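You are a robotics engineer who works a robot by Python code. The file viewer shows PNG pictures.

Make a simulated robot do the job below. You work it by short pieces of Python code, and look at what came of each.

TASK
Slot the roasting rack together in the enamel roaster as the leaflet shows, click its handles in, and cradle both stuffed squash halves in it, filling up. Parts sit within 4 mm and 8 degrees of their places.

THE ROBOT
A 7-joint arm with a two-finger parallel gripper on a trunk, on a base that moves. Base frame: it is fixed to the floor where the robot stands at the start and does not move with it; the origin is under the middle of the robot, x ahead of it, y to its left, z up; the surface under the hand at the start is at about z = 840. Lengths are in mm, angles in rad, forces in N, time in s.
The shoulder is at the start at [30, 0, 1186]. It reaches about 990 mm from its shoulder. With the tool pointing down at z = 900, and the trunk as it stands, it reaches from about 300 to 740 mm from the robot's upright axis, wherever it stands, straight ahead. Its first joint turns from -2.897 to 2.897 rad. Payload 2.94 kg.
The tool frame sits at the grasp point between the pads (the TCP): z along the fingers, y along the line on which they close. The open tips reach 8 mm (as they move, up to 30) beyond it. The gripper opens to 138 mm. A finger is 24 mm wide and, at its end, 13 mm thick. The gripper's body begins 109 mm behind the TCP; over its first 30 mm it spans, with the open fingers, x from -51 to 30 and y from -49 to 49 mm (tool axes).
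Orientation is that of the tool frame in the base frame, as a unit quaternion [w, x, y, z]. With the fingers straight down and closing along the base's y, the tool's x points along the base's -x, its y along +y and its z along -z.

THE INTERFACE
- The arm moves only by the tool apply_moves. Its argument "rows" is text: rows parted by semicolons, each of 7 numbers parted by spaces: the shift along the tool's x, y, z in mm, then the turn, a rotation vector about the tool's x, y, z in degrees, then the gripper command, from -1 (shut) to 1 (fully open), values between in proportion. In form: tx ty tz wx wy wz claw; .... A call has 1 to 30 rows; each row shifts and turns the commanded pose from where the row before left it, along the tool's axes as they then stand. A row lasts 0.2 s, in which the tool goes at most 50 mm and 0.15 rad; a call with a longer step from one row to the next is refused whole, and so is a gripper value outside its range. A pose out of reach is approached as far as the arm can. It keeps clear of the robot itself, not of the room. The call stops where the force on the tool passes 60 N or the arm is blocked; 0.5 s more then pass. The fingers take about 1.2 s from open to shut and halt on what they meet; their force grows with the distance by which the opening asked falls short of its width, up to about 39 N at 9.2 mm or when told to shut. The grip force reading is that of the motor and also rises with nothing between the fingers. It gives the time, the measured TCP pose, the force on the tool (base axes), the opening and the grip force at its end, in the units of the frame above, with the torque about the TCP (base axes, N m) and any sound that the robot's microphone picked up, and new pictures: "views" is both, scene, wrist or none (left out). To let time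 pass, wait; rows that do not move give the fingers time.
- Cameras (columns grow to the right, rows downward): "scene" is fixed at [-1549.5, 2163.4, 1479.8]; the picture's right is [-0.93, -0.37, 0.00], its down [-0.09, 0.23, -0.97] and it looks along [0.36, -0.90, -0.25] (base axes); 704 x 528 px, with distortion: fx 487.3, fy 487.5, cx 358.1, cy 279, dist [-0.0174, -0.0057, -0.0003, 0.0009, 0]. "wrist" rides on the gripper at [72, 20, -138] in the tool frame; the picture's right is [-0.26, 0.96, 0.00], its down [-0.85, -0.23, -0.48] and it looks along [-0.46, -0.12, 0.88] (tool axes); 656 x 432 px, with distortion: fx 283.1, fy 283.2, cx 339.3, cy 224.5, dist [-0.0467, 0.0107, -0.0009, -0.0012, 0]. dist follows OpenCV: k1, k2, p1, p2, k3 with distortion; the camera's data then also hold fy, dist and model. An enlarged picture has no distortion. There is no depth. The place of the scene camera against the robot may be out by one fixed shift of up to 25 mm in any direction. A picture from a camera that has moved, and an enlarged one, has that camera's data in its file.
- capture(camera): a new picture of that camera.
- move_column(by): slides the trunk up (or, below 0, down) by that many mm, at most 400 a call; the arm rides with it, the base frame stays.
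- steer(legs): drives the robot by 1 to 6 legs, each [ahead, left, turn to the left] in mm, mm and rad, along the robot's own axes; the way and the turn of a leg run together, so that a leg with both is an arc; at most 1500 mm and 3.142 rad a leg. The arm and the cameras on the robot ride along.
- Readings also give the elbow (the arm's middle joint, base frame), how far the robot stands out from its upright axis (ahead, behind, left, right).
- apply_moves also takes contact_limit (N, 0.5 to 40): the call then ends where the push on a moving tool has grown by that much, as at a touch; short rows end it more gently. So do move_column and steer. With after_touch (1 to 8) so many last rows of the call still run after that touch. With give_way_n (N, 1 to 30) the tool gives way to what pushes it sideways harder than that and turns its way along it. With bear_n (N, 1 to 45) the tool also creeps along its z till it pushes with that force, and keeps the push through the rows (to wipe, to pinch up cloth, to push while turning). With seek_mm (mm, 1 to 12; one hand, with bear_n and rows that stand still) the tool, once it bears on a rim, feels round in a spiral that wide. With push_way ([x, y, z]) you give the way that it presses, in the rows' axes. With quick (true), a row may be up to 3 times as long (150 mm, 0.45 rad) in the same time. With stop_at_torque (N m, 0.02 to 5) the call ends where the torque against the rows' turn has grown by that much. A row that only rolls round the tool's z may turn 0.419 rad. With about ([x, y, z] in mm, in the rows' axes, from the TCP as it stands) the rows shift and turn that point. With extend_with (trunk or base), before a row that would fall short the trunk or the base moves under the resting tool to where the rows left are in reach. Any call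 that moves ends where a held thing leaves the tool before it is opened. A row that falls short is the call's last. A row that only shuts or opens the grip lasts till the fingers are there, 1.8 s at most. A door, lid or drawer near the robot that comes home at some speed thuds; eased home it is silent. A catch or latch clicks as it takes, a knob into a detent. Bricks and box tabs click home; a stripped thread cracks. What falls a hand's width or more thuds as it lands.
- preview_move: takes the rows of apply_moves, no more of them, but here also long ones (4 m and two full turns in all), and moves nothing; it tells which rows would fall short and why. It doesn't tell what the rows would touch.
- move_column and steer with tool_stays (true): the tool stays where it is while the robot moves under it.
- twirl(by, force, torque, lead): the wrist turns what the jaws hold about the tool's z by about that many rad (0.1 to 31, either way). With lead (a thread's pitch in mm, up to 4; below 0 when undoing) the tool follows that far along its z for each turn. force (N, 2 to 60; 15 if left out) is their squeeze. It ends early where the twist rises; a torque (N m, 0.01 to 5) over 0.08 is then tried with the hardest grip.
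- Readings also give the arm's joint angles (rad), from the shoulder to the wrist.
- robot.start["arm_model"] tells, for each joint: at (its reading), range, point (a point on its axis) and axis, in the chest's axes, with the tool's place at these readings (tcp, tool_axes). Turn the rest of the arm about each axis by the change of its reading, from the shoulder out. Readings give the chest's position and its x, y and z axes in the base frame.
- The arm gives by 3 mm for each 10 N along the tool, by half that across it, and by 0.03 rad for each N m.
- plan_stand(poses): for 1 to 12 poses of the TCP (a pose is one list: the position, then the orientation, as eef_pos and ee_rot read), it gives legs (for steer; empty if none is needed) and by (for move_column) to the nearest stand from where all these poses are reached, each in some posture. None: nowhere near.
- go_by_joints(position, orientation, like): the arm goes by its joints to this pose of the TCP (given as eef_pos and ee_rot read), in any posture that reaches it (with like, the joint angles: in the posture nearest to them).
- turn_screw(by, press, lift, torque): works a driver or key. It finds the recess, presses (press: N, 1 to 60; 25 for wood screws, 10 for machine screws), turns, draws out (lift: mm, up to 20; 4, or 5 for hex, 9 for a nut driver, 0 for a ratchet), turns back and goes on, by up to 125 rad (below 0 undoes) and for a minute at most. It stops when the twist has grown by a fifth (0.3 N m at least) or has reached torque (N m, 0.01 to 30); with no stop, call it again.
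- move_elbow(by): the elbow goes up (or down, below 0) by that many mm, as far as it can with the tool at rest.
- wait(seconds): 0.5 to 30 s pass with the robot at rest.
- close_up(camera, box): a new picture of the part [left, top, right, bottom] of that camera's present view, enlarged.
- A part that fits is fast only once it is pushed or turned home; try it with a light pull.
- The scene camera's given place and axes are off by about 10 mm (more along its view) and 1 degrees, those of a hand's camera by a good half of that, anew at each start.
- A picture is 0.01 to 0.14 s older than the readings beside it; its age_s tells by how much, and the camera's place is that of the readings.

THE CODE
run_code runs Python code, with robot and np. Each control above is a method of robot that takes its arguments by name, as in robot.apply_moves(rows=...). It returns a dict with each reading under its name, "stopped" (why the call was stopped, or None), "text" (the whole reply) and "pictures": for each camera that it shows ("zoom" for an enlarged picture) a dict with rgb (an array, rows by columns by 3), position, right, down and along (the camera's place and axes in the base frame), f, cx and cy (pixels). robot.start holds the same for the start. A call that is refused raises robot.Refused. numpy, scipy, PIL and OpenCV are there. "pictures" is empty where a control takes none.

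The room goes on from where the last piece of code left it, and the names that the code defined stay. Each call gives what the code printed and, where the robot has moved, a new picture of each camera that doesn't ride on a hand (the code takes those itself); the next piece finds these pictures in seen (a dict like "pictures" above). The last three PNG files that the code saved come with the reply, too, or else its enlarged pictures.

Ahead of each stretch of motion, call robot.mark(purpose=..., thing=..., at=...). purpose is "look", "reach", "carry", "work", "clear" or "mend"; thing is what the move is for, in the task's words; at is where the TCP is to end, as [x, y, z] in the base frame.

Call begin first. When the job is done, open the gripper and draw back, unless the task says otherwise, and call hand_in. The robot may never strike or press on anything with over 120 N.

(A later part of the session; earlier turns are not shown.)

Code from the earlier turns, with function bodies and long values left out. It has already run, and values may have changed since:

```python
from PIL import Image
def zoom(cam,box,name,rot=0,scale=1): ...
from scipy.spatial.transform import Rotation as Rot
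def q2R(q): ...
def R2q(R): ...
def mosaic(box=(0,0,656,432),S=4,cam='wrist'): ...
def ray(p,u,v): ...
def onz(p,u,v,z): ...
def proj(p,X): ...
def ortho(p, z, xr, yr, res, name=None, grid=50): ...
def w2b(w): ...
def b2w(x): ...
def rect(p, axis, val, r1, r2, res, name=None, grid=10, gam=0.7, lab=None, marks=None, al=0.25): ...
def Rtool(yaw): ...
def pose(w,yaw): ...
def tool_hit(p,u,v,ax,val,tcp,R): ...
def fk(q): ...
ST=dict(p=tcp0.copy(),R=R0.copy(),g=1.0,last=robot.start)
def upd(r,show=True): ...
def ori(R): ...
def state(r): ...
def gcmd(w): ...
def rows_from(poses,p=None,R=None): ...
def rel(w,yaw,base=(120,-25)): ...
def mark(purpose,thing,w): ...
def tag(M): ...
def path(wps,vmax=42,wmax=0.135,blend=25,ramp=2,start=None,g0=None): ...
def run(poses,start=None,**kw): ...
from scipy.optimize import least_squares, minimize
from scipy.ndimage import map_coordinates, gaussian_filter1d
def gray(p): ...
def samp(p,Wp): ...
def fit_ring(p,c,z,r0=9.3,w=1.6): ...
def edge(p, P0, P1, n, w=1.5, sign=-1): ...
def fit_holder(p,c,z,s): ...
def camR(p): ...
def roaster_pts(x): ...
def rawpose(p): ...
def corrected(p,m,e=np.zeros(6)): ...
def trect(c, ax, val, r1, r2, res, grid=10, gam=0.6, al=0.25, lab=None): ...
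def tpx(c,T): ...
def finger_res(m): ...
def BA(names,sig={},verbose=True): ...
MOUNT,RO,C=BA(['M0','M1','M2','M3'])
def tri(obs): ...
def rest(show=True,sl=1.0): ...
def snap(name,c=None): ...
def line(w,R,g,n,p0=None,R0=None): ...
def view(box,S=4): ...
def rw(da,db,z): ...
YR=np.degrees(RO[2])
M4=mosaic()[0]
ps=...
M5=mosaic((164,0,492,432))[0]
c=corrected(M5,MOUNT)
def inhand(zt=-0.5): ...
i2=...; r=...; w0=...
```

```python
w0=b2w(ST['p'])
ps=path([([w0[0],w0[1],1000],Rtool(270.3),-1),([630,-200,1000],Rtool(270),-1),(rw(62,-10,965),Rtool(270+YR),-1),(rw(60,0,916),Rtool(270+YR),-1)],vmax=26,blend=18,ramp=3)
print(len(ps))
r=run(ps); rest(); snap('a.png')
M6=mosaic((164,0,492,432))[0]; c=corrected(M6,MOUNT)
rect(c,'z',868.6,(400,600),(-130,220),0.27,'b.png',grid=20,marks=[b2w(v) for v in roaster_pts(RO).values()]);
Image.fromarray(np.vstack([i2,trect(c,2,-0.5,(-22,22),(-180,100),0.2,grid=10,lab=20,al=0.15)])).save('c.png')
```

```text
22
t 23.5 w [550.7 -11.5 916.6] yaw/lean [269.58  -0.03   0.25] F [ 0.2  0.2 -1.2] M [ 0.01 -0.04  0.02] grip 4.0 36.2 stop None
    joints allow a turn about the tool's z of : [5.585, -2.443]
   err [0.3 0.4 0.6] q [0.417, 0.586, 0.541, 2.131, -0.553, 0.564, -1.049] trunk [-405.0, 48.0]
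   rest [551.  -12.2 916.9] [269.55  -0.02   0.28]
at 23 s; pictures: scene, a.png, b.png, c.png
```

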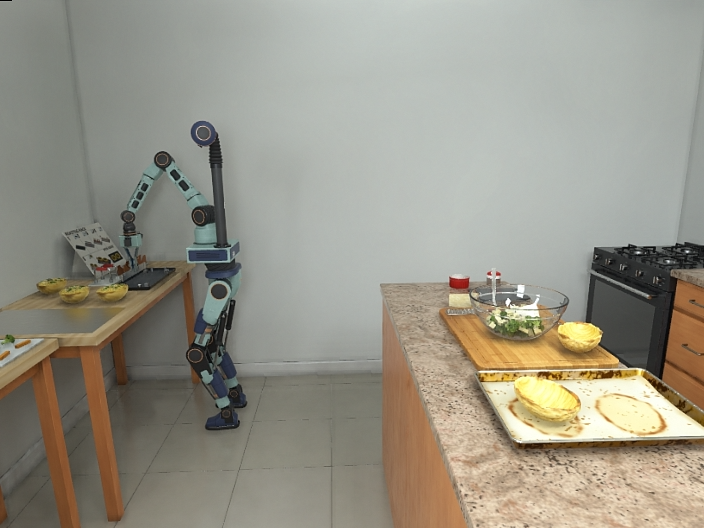

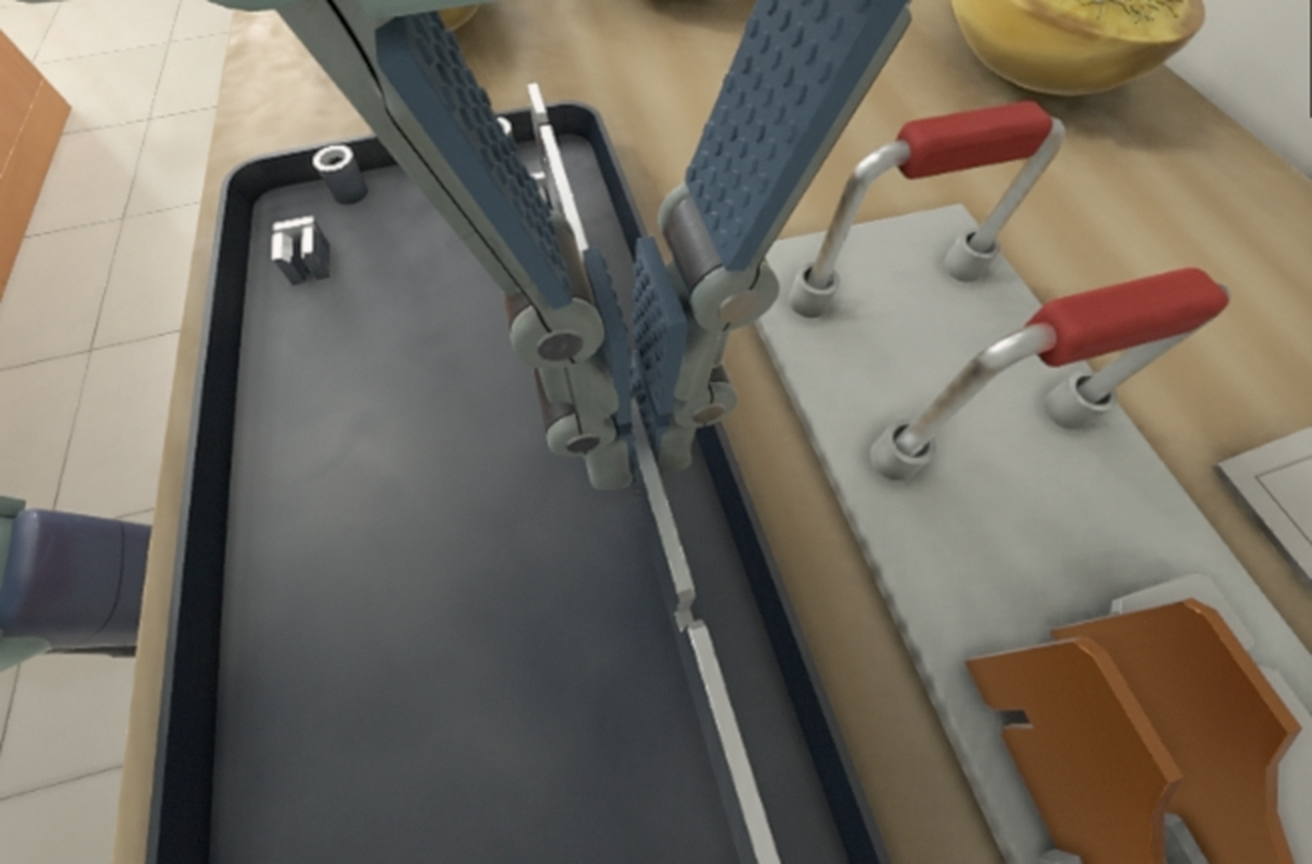

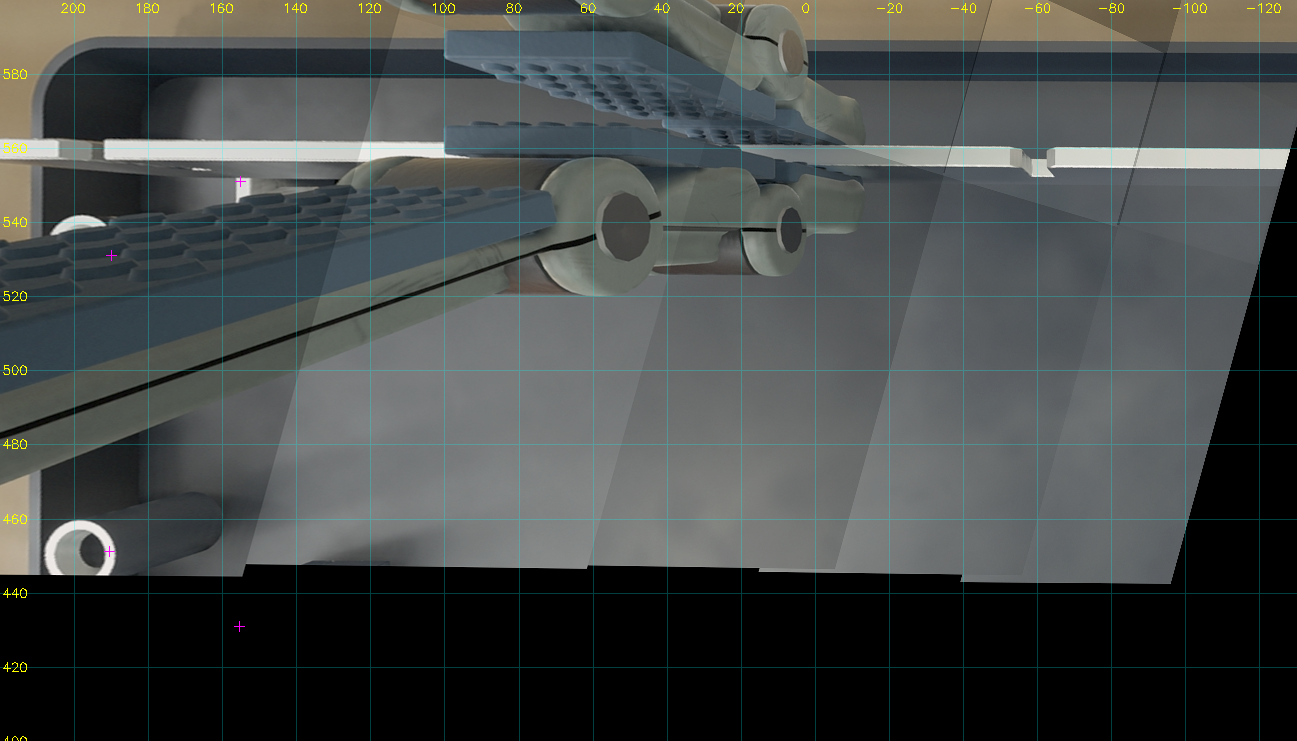

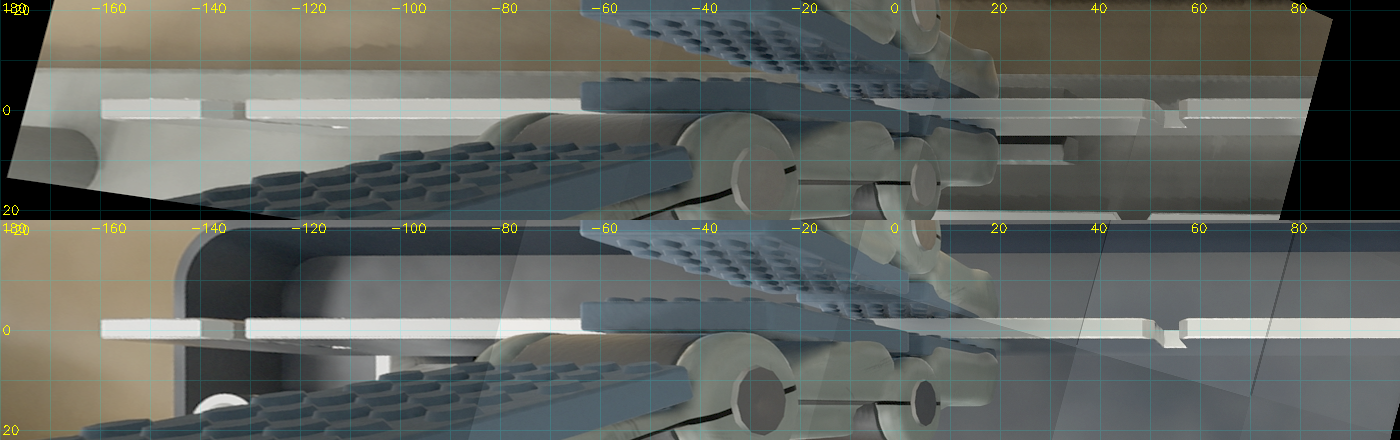

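```python
for nm,da,s in(('far',97,1),('near',-97,-1)):
    for vn in('M0','M1','M2','M3'):
        o=[edge(C[vn],rw(da,db-15,870),rw(da,db+15,870),[s,0,0],w=1.6,sign=1) for db in(-150,-50,50,150)]
        print(nm,vn,b2w(C[vn]['position']).round(0),np.round(o,2))
for nm,db,s in(('left',223,1),('right',-223,-1)):
    for vn in('M0','M1','M2','M3'):
        o=[edge(C[vn],rw(da-8,db,870),rw(da+8,db,870),[0,s,0],w=3,sign=1) for da in(-65,-10,10,65)]
        print(nm,vn,np.round(o,2))
M6=mosaic()[0]
```

```text
far M0 [ 384.  113. 1269.] [-0.52 -0.48 -0.56 -0.52]
far M1 [ 422.  234. 1270.] [-0.16 -0.28 -0.28 -0.28]
far M2 [ 528.  -30. 1211.] [ 0.4   0.48  0.52 -1.44]
far M3 [ 694. -345. 1111.] [-0.56 -0.6  -0.6  -1.44]
near M0 [ 384.  113. 1269.] [1.04 1.04 1.04 1.04]
near M1 [ 422.  234. 1270.] [0.8  0.8  0.76 0.84]
near M2 [ 528.  -30. 1211.] [-1.6  -1.6  -0.28 -0.16]
near M3 [ 694. -345. 1111.] [-1.6   0.52  0.64  1.56]
left M0 [-1.96  1.16  1.2  -1.8 ]
left M1 [-0.88  2.16 -0.88 -0.88]
left M2 [-0.16 -0.2  -0.2  -0.24]
left M3 [ 2.   -1.72 -2.28 -2.2 ]
right M0 [-1.04  0.   -0.8  -0.76]
right M1 [-1.96 -1.88 -1.88 -1.76]
right M2 [-3. -3. -3. -3.]
right M3 [-3.    0.44  0.48  0.4 ]
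at 23 s; pictures: 257_zoom.png, 258_zoom.png, 259_zoom.png
```

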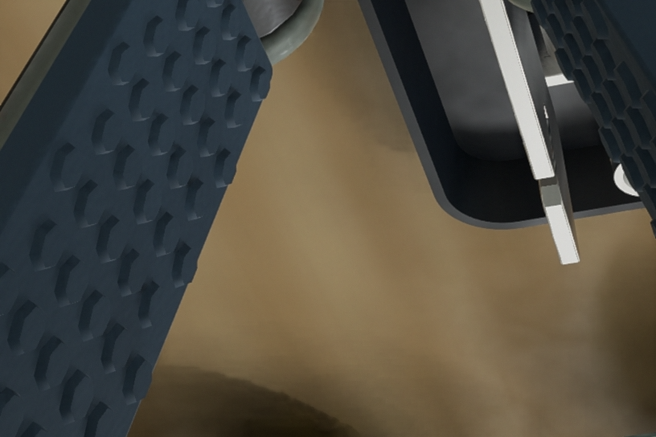

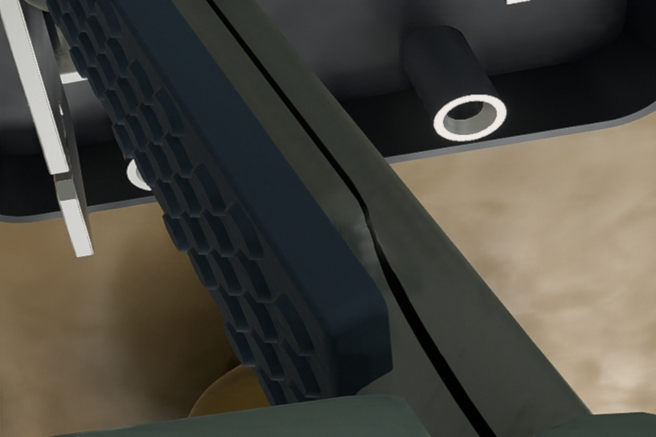

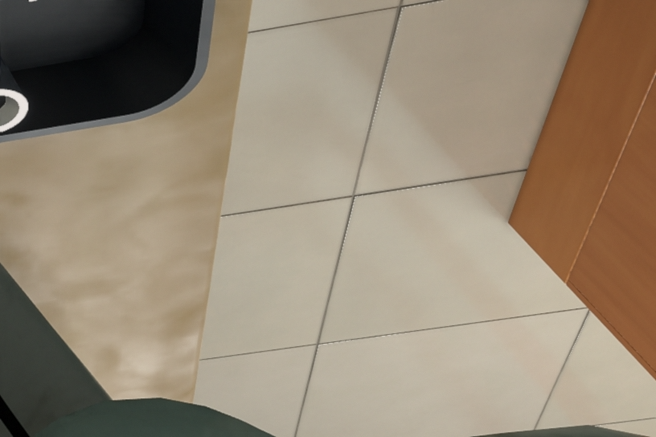

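```python
ZR=867.05; ZS=RO[3]; ZH=RO[4]
def roaster_edges():
    E=[]
    for db in range(-180,181,30):
        E.append((rw(98,db-10,ZR),rw(98,db+10,ZR),np.array([1.,0,0]),1,'far'))
        E.append((rw(-98,db-10,ZR),rw(-98,db+10,ZR),np.array([-1.,0,0]),1,'near'))
    for s in(1,-1):
        for da in(-70,-15,0,15,70): E.append((rw(da-5,s*224.85,ZR),rw(da+5,s*224.85,ZR),np.array([0.,s,0]),1,'end'))
        for da in(-60,60):
            for k in(-4,4): E.append((rw(da+k-3,s*167.03,ZH),rw(da+k+3,s*167.03,ZH),np.array([0.,s,0]),-1,'Hend'))
            for t in(1,-1):
                for b0 in(146,152): E.append((rw(da+9*t,s*b0,ZH),rw(da+9*t,s*(b0+6),ZH),np.array([t*1.,0,0]),-1,'Hside'))
        for da in(-40,40):
            for t in np.arange(8)*np.pi/4:
                n=np.array([np.cos(t),np.sin(t),0]); tt=np.array([-n[1],n[0],0]); cc=rw(da,s*202,ZS)+9.1*n
                E.append((cc-tt*0.8,cc+tt*0.8,n,-1,'S'))
    return E
def locate(M,E=None,verbose=True,w0=3.0,sp=0.8):
    E=E or roaster_edges(); e=np.zeros(6); gray(M)
    for w in(w0,1.2,0.8):
        c=corrected(M,MOUNT,e); cam=b2w(c['position']); ob=[]
        for P0,P1,n,sg,nm in E:
            mid=(P0+P1)/2
            if nm in('far','near','end') and (cam-mid)@n>0: continue
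            if (w2b(mid)-c['position'])@c['along']<30: continue
            t=np.arange(-w-0.5,w+0.5,0.04); L=np.linspace(P0,P1,15); Sx=samp(c,L[:,None,:]+t[None,:,None]*n)
            if Sx.min()<=0.5: continue
            g=gaussian_filter1d(Sx.mean(0),3,order=1)*sg; k=g[12:-12].argmax()+12
            con=(Sx[:,k+11]-Sx[:,k-11])*sg
            if np.percentile(con,15)<10 or k in(12,len(t)-13): continue
            ob.append((mid,n,proj(c,w2b(mid+t[k]*n)),nm))
        def f(e):
            c=corrected(M,MOUNT,e); return np.array([(b2w(onz(c,*uv,mid[2]))-mid)@n/0.15 for mid,n,uv,nm in ob])
        def F(e):
            x=f(e); s=3. if w>2 else 1.5
            return np.r_[np.sign(x)*s*np.sqrt(np.log1p((x/s)**2)),e[:3]/sp,e[3:]/0.0015]
        e=least_squares(F,e,x_scale=[1,1,1,.002,.002,.002]).x
    c=corrected(M,MOUNT,e); x=f(e)*0.15
    if verbose:
        from collections import Counter
        print('   loc n',dict(Counter(o[3] for o,v in zip(ob,x) if abs(v)<0.3)),'of',len(x),'med',np.median(np.abs(x)).round(2),'corr',b2w(e[:3]).round(2),np.degrees(b2w(e[3:])).round(2),'-> tcp',b2w(c['tcp']).round(2),ori(c['R']).round(2))
    return c
def relro(p):
    w=b2w(p); return np.r_[Rot.from_rotvec([0,0,-RO[2]]).as_matrix()[:2,:2]@(w[:2]-RO[:2]),w[2]]
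c=locate(M6); C4=locate(M4)
for x in(-159.2,160.8): print(relro(c['tcp']+c['R']@[x,0,33.5]).round(2))
rect(c,'z',ZH,(380,600),(-130,230),0.27,'b.png',grid=20,al=0.1,marks=[(e[0]+e[1])/2 for e in roaster_edges()]);
```

```text
loc n {'far': 7, 'near': 9, 'end': 1, 'Hend': 3, 'Hside': 4, 'S': 10} of 37 med 0.03 corr [-1.23 -0.08 -0.57] [-0.11  0.01  0.05] -> tcp [549.73 -12.26 916.37] [269.6   -0.03   0.16]
   loc n {'near': 9, 'Hend': 6, 'Hside': 12, 'S': 24} of 51 med 0.06 corr [-1.62 -1.03  0.3 ] [-0.06  0.08  0.06] -> tcp [ 615.4  -214.05  976.7 ] [270.06   0.55  -0.24]
[ 59.84 158.94 883.33]
[  58.78 -161.05  882.42]
at 23 s; pictures: b.png
```

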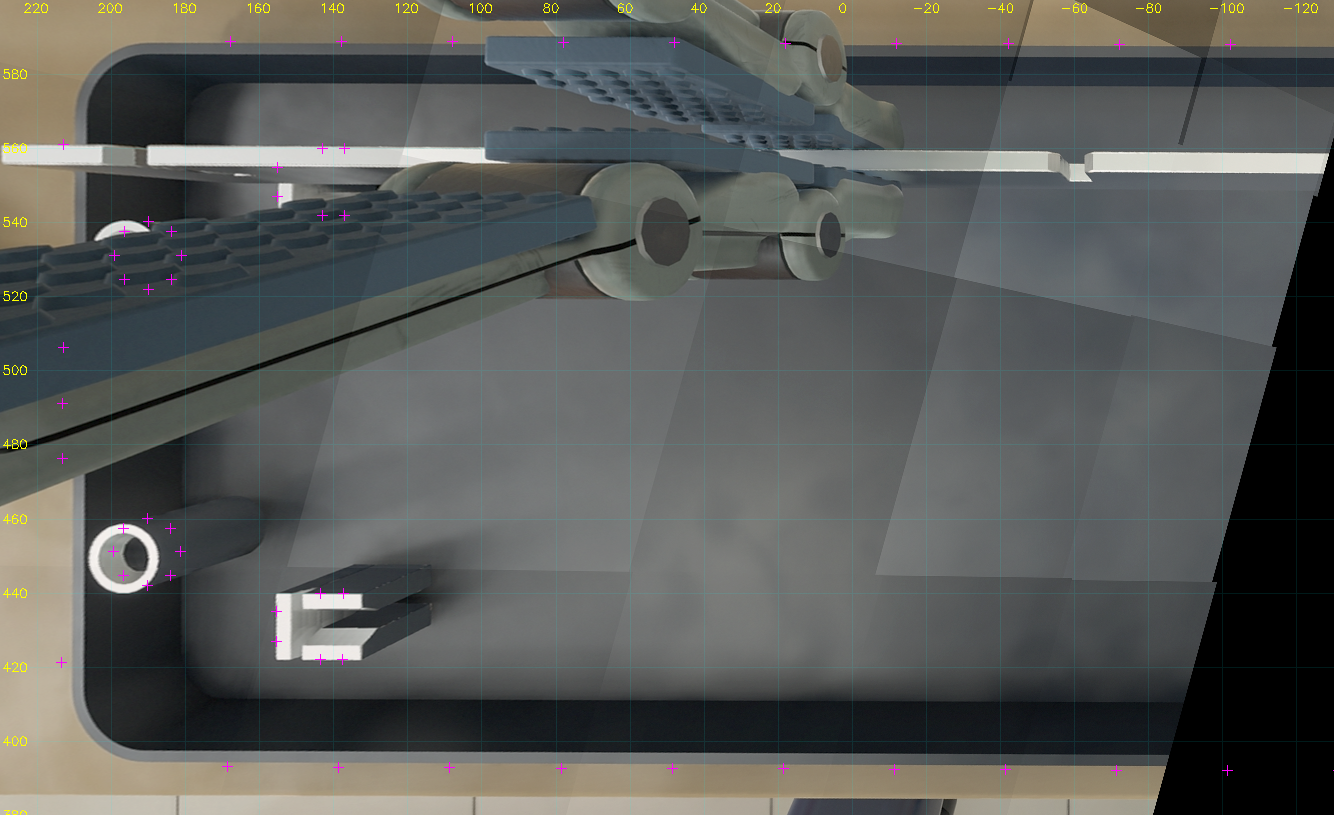

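```python
ST['p']=c['tcp']; ST['R']=c['R']
Rt=Rtool(270+YR)
ps=line(rw(60,0.8,904),Rt,-1,2); ps+=line(rw(60,0.8,881.5),Rt,-1,6,p0=ps[-1][0],R0=Rt)
r=run(ps,contact_limit=8); rest(); print(r['text'][-300:])
M7=mosaic()[0]; c=locate(M7)
for x in(-159.2,160.8): print(relro(c['tcp']+c['R']@[x,0,33.5]).round(2))
snap('a.png'); zoom('scene',[100,245,180,298],'b.png',scale=1.9)
Image.fromarray(np.vstack([i2,trect(c,2,-0.5,(-22,22),(-180,100),0.2,grid=10,lab=20,al=0.15)])).save('c.png')
```

```text
t 25.9 w [550.7 -10.  884.1] yaw/lean [269.74  -0.19  -0.12] F [ 0.6 -0.5  0. ] M [-0.2  -0.01 -0.03] grip 4.0 36.5 stop stopped in row 8: the force on the tool changed by as much as was asked; the commanded pose now lies on the row's line, as far along as the tool got
    joints allow a turn about the tool's z of : [5.585, -2.443]
    stopped in row 8 : the force on the tool changed by as much as was asked; the commanded pose now lies on the row's line, as far along as the tool got
   err [0.3 1.1 2.6] q [0.351, 0.656, 0.468, 2.124, -0.618, 0.497, -0.988] trunk [-405.0, 48.0]
   rest [550.8 -11.  884.3] [269.65  -0.07  -0.14]
 [488.0, 283.0, 283.0, 283.0]
chest position: [117.1, 27.5, 1185.3]
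chest axes: [[0.9151, 0.4033, 0.0001], [-0.4033, 0.9151, 0.0], [0.0, -0.0001, 1.0]]
stopped in row 8: the force on the tool changed by as much as was asked; the commanded pose now lies on the row's line, as far along as the tool got
   loc n {'far': 7, 'near': 5, 'Hend': 3, 'Hside': 8, 'S': 13} of 38 med 0.06 corr [-0.79 -0.3   0.69] [-0.06 -0.05 -0.01] -> tcp [550.02 -11.31 884.99] [269.64  -0.02  -0.21]
[ 60.02 159.69 850.92]
[  59.19 -160.31  852.07]
at 26 s; pictures: scene, a.png, b.png, c.png
```

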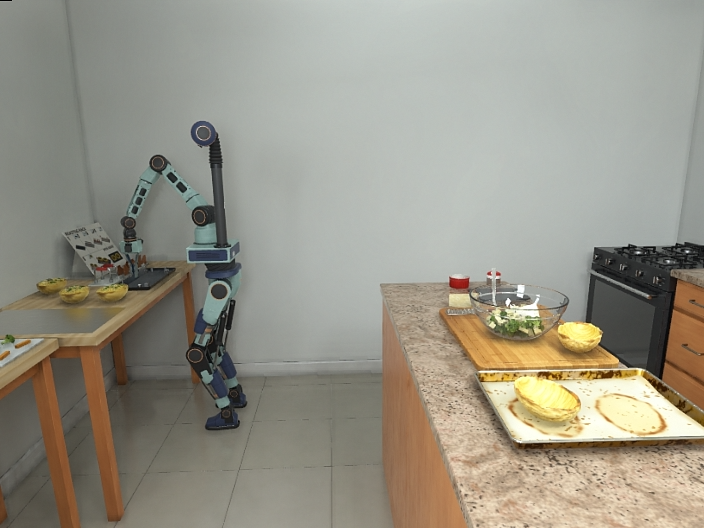

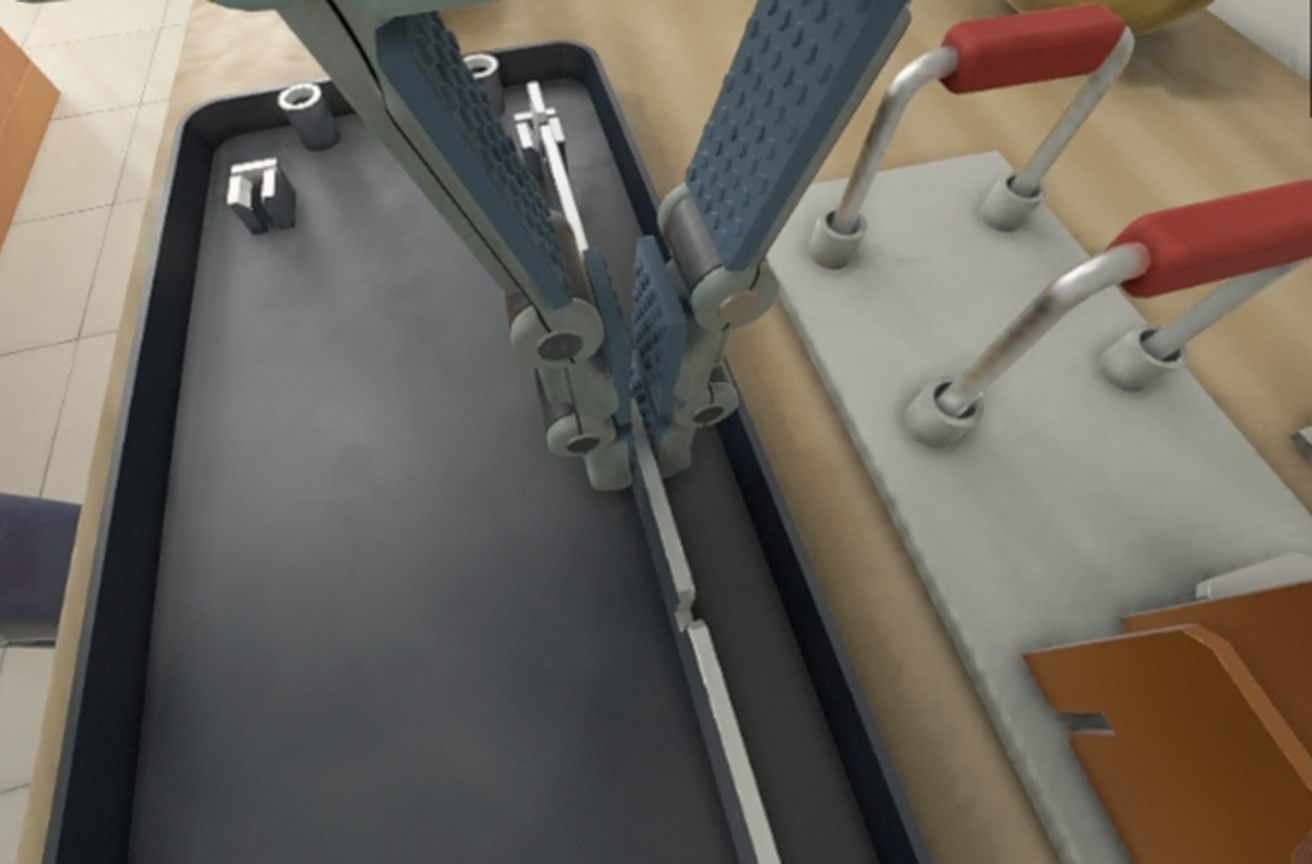

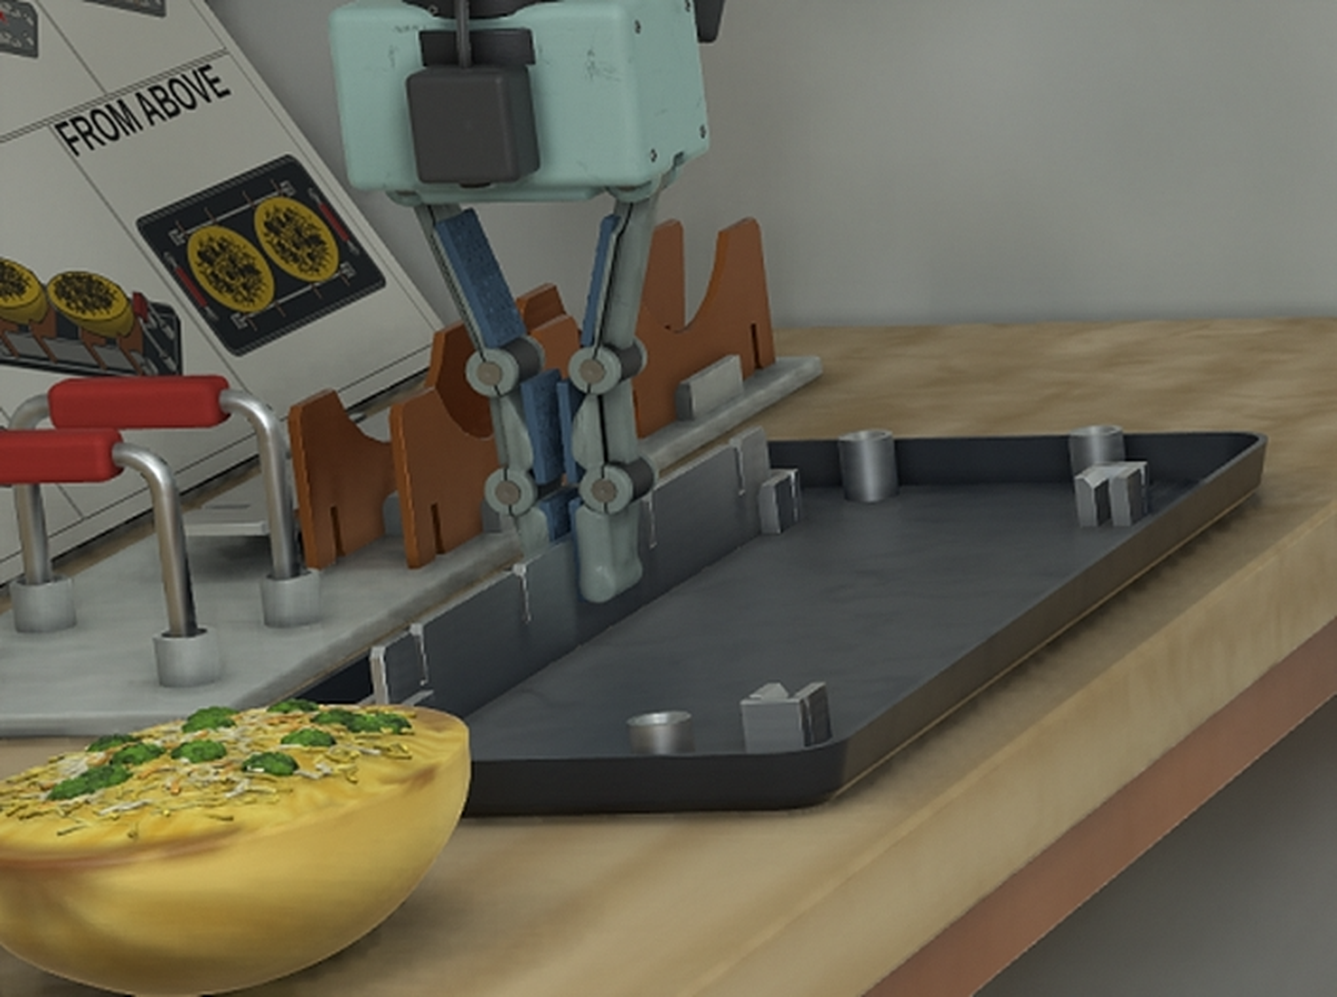

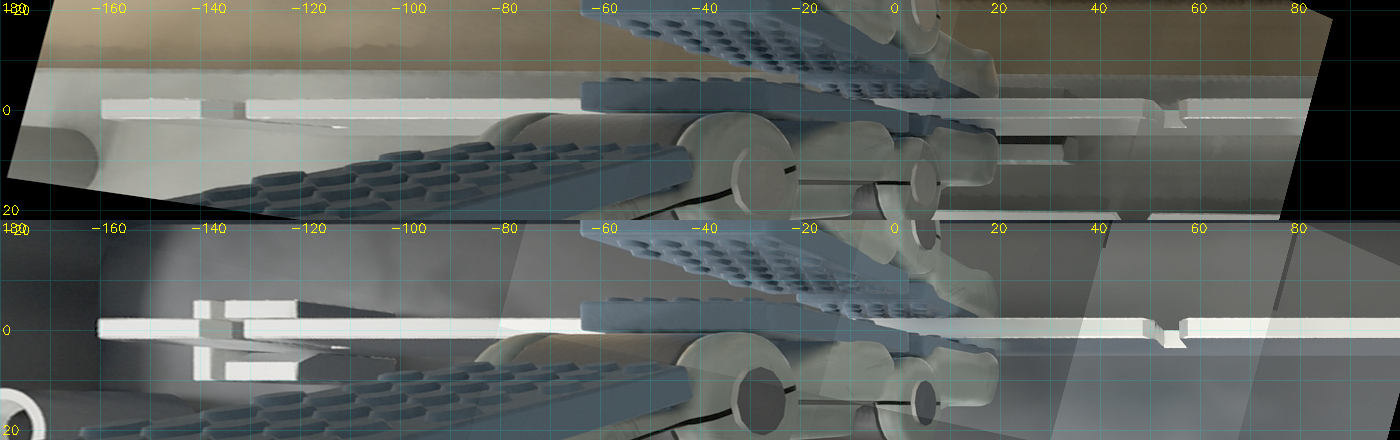

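```python
ST['p']=c['tcp']; ST['R']=c['R']; w0=b2w(ST['p'])
mark('clear','second rail of the roasting rack',w0+[0,0,60])
r=run([(ST['p'],ST['R'],gcmd(14))])
mark('mend','dropped rail, lying flat in the stand',[704,-260,891])
ps=path([([w0[0],w0[1],945],Rtool(269.8),gcmd(14)),([600,-150,965],Rtool(270),-1),([700,-255,962],Rtool(270.2),-1),([704,-260,903],Rtool(270.2),-1)],vmax=36,blend=18,ramp=2,start=ST['cmd'])
r=run(ps,start=ST['cmd']); rest(); snap('a.png')
M8=mosaic()[0]; c=locate(M8)
Image.fromarray(np.vstack([rect(C['M3'],'z',867,(665,765),(-400,-80),0.25,grid=10,lab=20,al=0.12),rect(c,'z',871,(665,765),(-400,-80),0.25,grid=10,lab=20,al=0.12)])).save('b.png')
```

```text
t 26.5 w [550.6  -9.9 884.1] yaw/lean [269.74  -0.19  -0.12] F [-0.1 -0.7  0.6] M [0.04 0.01 0.02] grip 14.0 0.1 stop None
    mean force : [-0.02, 0.09, -0.05]
    joints allow a turn about the tool's z of : [5.585, -2.443]
   err [ 0.5  1.4 -0.9] q [0.349, 0.656, 0.468, 2.124, -0.618, 0.497, -0.988] trunk [-405.0, 48.0]
t 29.8 w [ 703.5 -257.7  902.4] yaw/lean [270.66  -0.1   -0.06] F [ 0.8  1.  -0.3] M [0. 0. 0.] grip 0.0 28.2 stop None
    joints allow a turn about the tool's z of : [5.411, -1.571]
   err [-0.5  2.3 -0.6] q [0.677, 1.007, 0.504, 1.309, -0.524, 0.958, -1.663] trunk [-405.0, 48.0]
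   rest [ 704.7 -258.6  901.6] [270.54  -0.03   0.03]
   loc n {'Hend': 2, 'Hside': 3, 'S': 8} of 13 med 0.02 corr [-0.81 -0.36  0.25] [-0.02  0.03  0.01] -> tcp [ 703.84 -258.93  901.88] [270.56  -0.06   0.01]
at 30 s; pictures: scene, a.png, b.png
```

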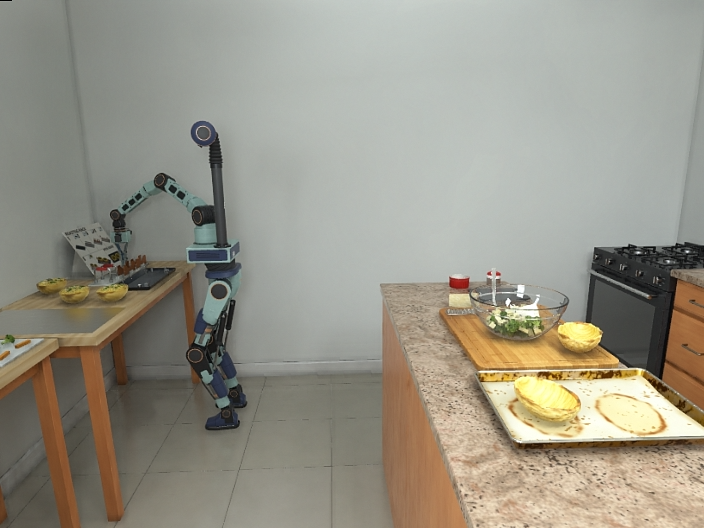

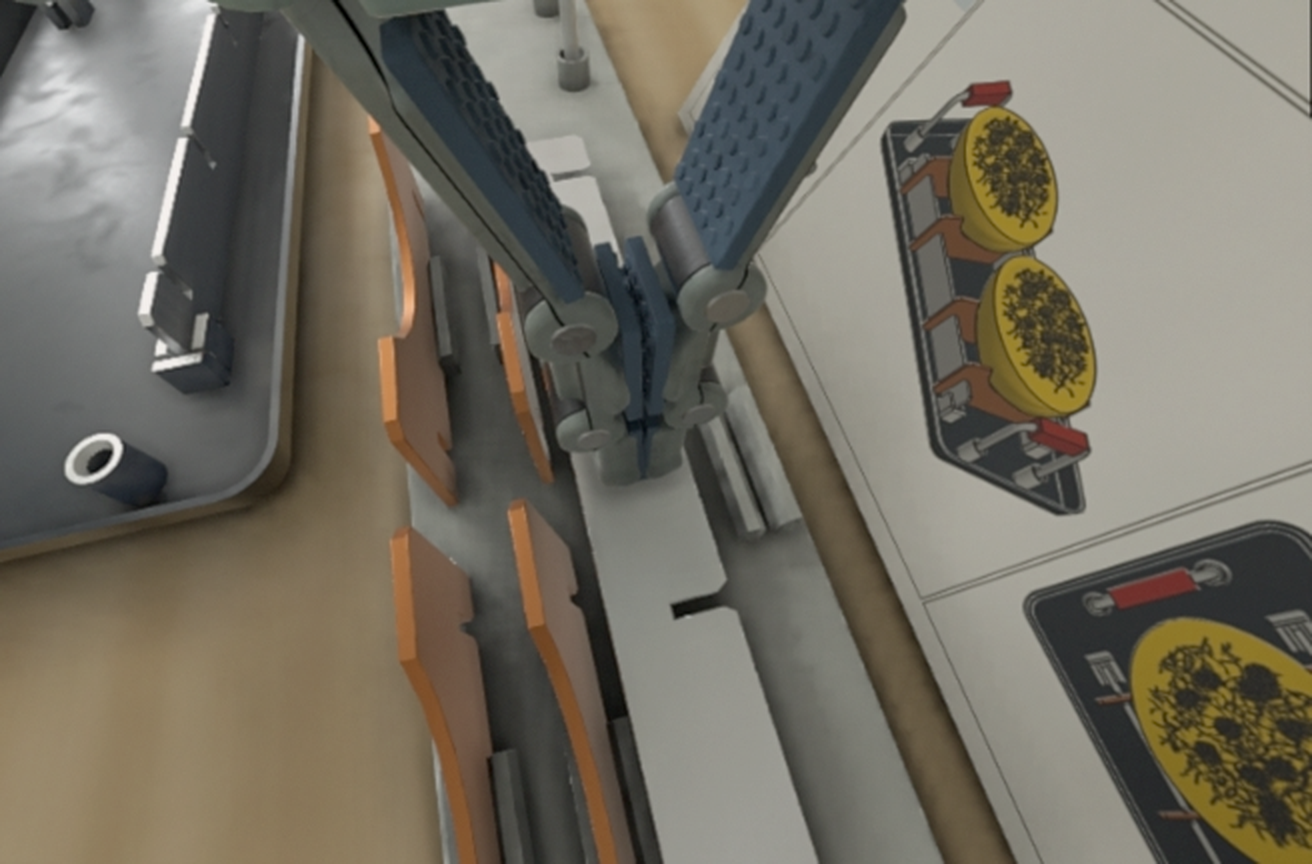

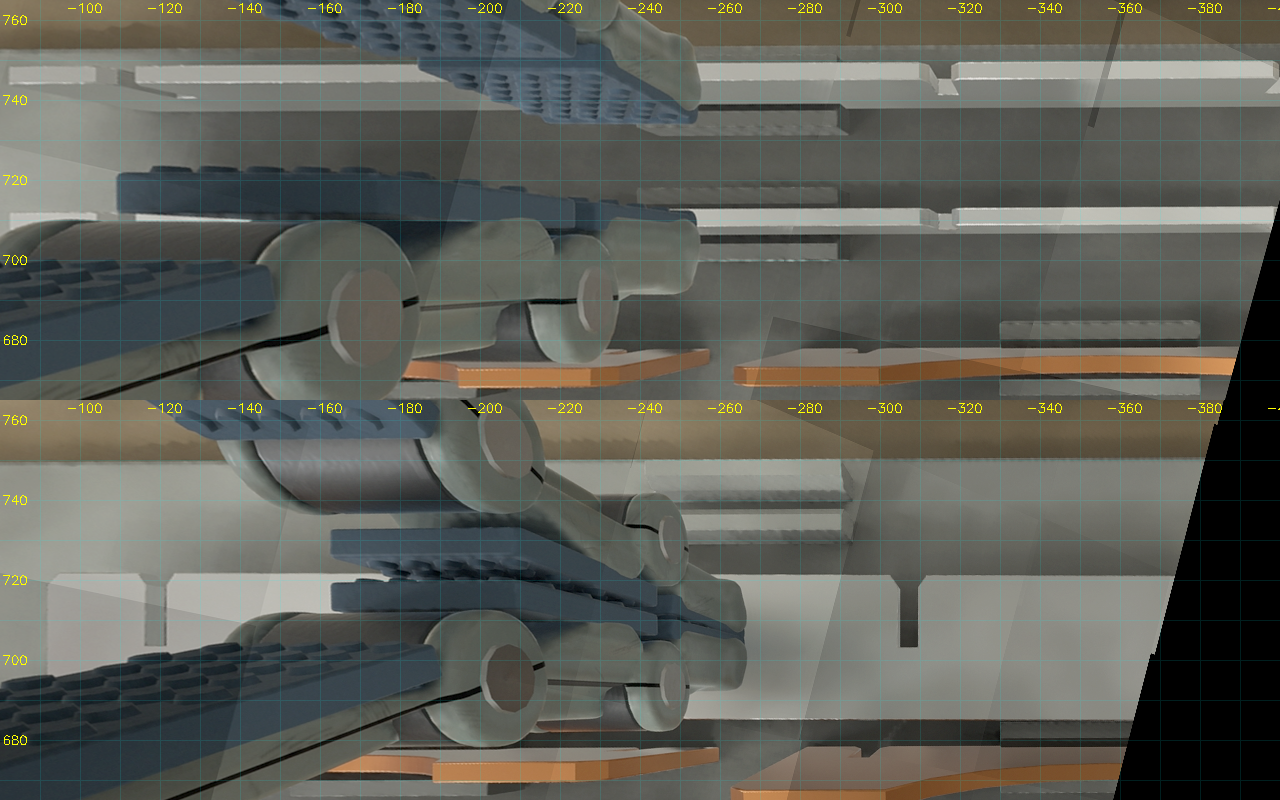

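```python
ST['p']=c['tcp']; ST['R']=c['R']
Rt=Rtool(270.25)
r=run(line([705,-260,888],Rt,-1,6),contact_limit=3); rest()
if r['stopped']:
    w0=b2w(ST['p'])
    mark('mend','dropped rail, lying flat in the stand',w0+[22,0,0])
    ps=[(ST['p'],ST['R'],-1)]*2+line(w0+[22,0,0],ST['R'],-1,7)
    r=run(ps,bear_n=5); rest()
snap('a.png')
M9=mosaic()[0]; c=locate(M9)
Image.fromarray(np.vstack([rect(c,'z',871.5,(665,765),(-400,-80),0.25,grid=10,lab=20,al=0.12)])).save('b.png')
```

```text
t 31.6 w [ 705.9 -260.3  892.4] yaw/lean [270.   0.   0.] F [-0.5 -0.2 -0.5] M [ 0.03 -0.01  0.  ] grip 0.0 27.1 stop stopped in row 6: the force on the tool changed by as much as was asked; the commanded pose now lies on the row's line, as far along as the tool got
    joints allow a turn about the tool's z of : [5.411, -1.571]
    stopped in row 6 : the force on the tool changed by as much as was asked; the commanded pose now lies on the row's line, as far along as the tool got
   err [ 0.9 -0.3  4.4] q [0.67, 1.026, 0.496, 1.299, -0.527, 0.944, -1.655] trunk [-405.0, 48.0]
   rest [ 706.3 -259.3  890.3] [270.15  -0.1    0.  ]
t 33.7 w [ 726.9 -259.3  892.8] yaw/lean [270.    -0.25  -0.03] F [-2.7  0.4  3.2] M [-0.01  0.04 -0.03] grip 0.0 27.3 stop None
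    joints allow a turn about the tool's z of : [5.411, -1.571]
   err [-1.4 -0.   2.5] q [0.635, 1.079, 0.494, 1.187, -0.522, 1.002, -1.669] trunk [-405.0, 48.0]
   rest [ 726.4 -259.1  892.8] [270.09  -0.12  -0.06]
   loc n {'Hend': 2, 'Hside': 3, 'S': 3} of 8 med 0.03 corr [-0.41 -0.78 -0.91] [-0.01 -0.03  0.05] -> tcp [ 725.96 -259.89  891.86] [270.14  -0.09  -0.08]
at 34 s; pictures: scene, a.png, b.png
```

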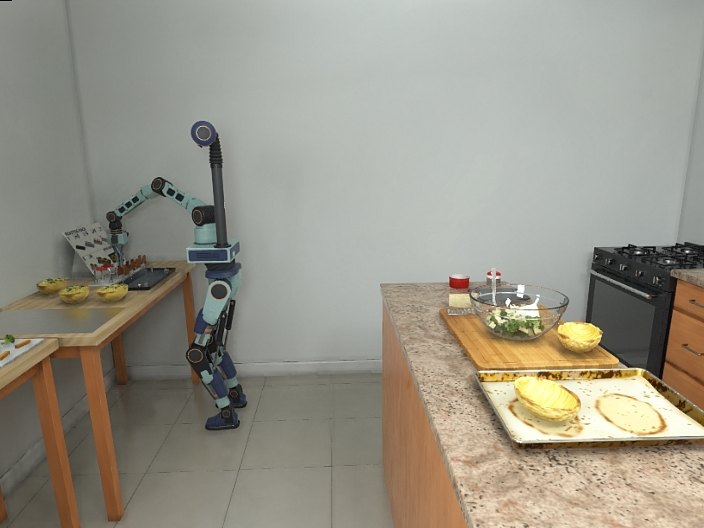

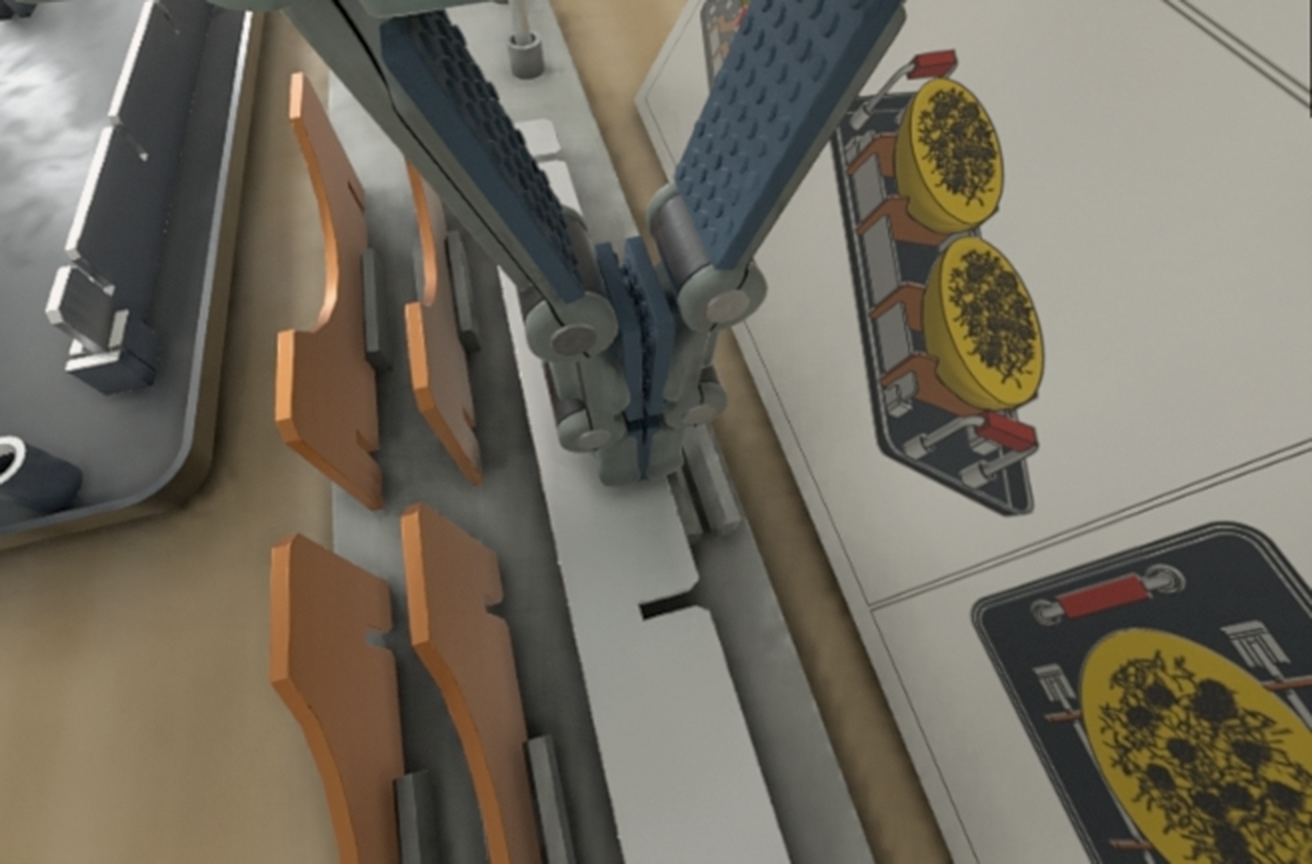

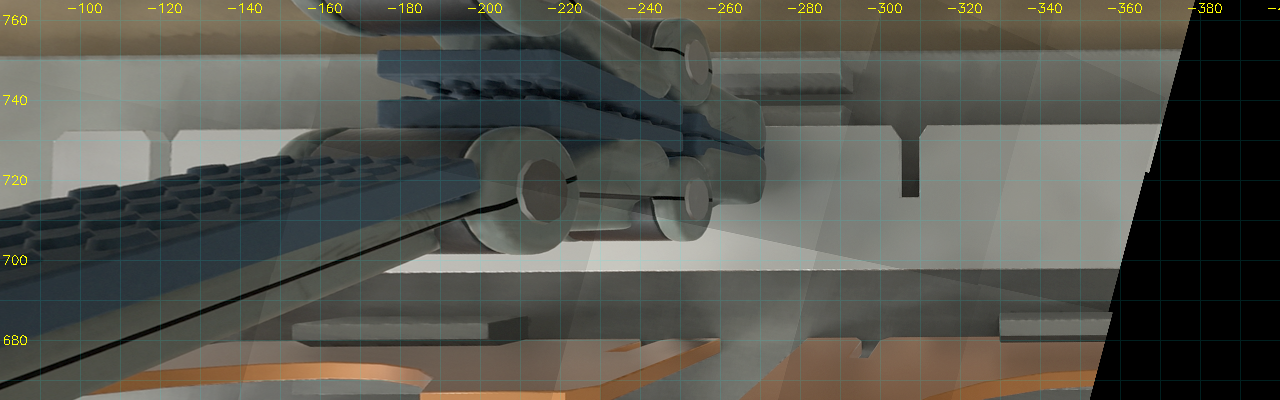

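```python
ST['p']=c['tcp']; ST['R']=c['R']; w0=b2w(ST['p'])
def Rtilt(yaw,t):  # hand's top leans toward +a by t degrees
    R=Rtool(yaw); return Rot.from_rotvec(-R[:,0]*np.radians(t)).as_matrix()@R
def TIP(w): return 24-(64-np.sqrt(64**2-((w-41.8)/2)**2))
R6=Rtilt(270.3,6); print(ori(R6))
mark('mend','dropped rail, lying flat in the stand',[717,-223,884.2])
ps=[(w2b(w0+[0,0,6]),ST['R'],-1)]
ps+=path([([722,-240,912],Rtilt(270.3,3),gcmd(41)),([717,-223,904],R6,gcmd(41))],vmax=16,blend=6,ramp=1,start=ps[0][:2],g0=gcmd(20))
r=run(ps); rest(); snap('a.png')
M10=mosaic()[0]; c=locate(M10)
Image.fromarray(np.vstack([rect(c,'z',871.5,(665,765),(-360,-70),0.22,grid=10,lab=20,al=0.12)])).save('b.png')
Image.fromarray(trect(c,0,11.5,(-35,35),(-50,50),0.1)).save('c.png')
```

```text
[270.3         -5.98895769  -0.0313584 ]
t 35.0 w [ 717.7 -224.   902.3] yaw/lean [270.43  -5.68   0.13] F [-0.7 -0.1  0.4] M [ 0.    0.01 -0.02] grip 41.0 0.1 stop None
    joints allow a turn about the tool's z of : [5.236, -1.571]
   err [ 0.7 -1.  -1.7] q [0.565, 1.072, 0.487, 1.168, -0.506, 1.115, -1.627] trunk [-405.0, 48.0]
   rest [ 717.9 -224.   901.3] [270.45  -5.57   0.09]
   loc n {'Hend': 4, 'Hside': 6, 'S': 16} of 26 med 0.06 corr [-1.15 -0.07  0.16] [-0.03 -0.12  0.02] -> tcp [ 716.77 -224.05  901.44] [270.47  -5.46   0.05]
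at 35 s; pictures: scene, a.png, b.png, c.png
```

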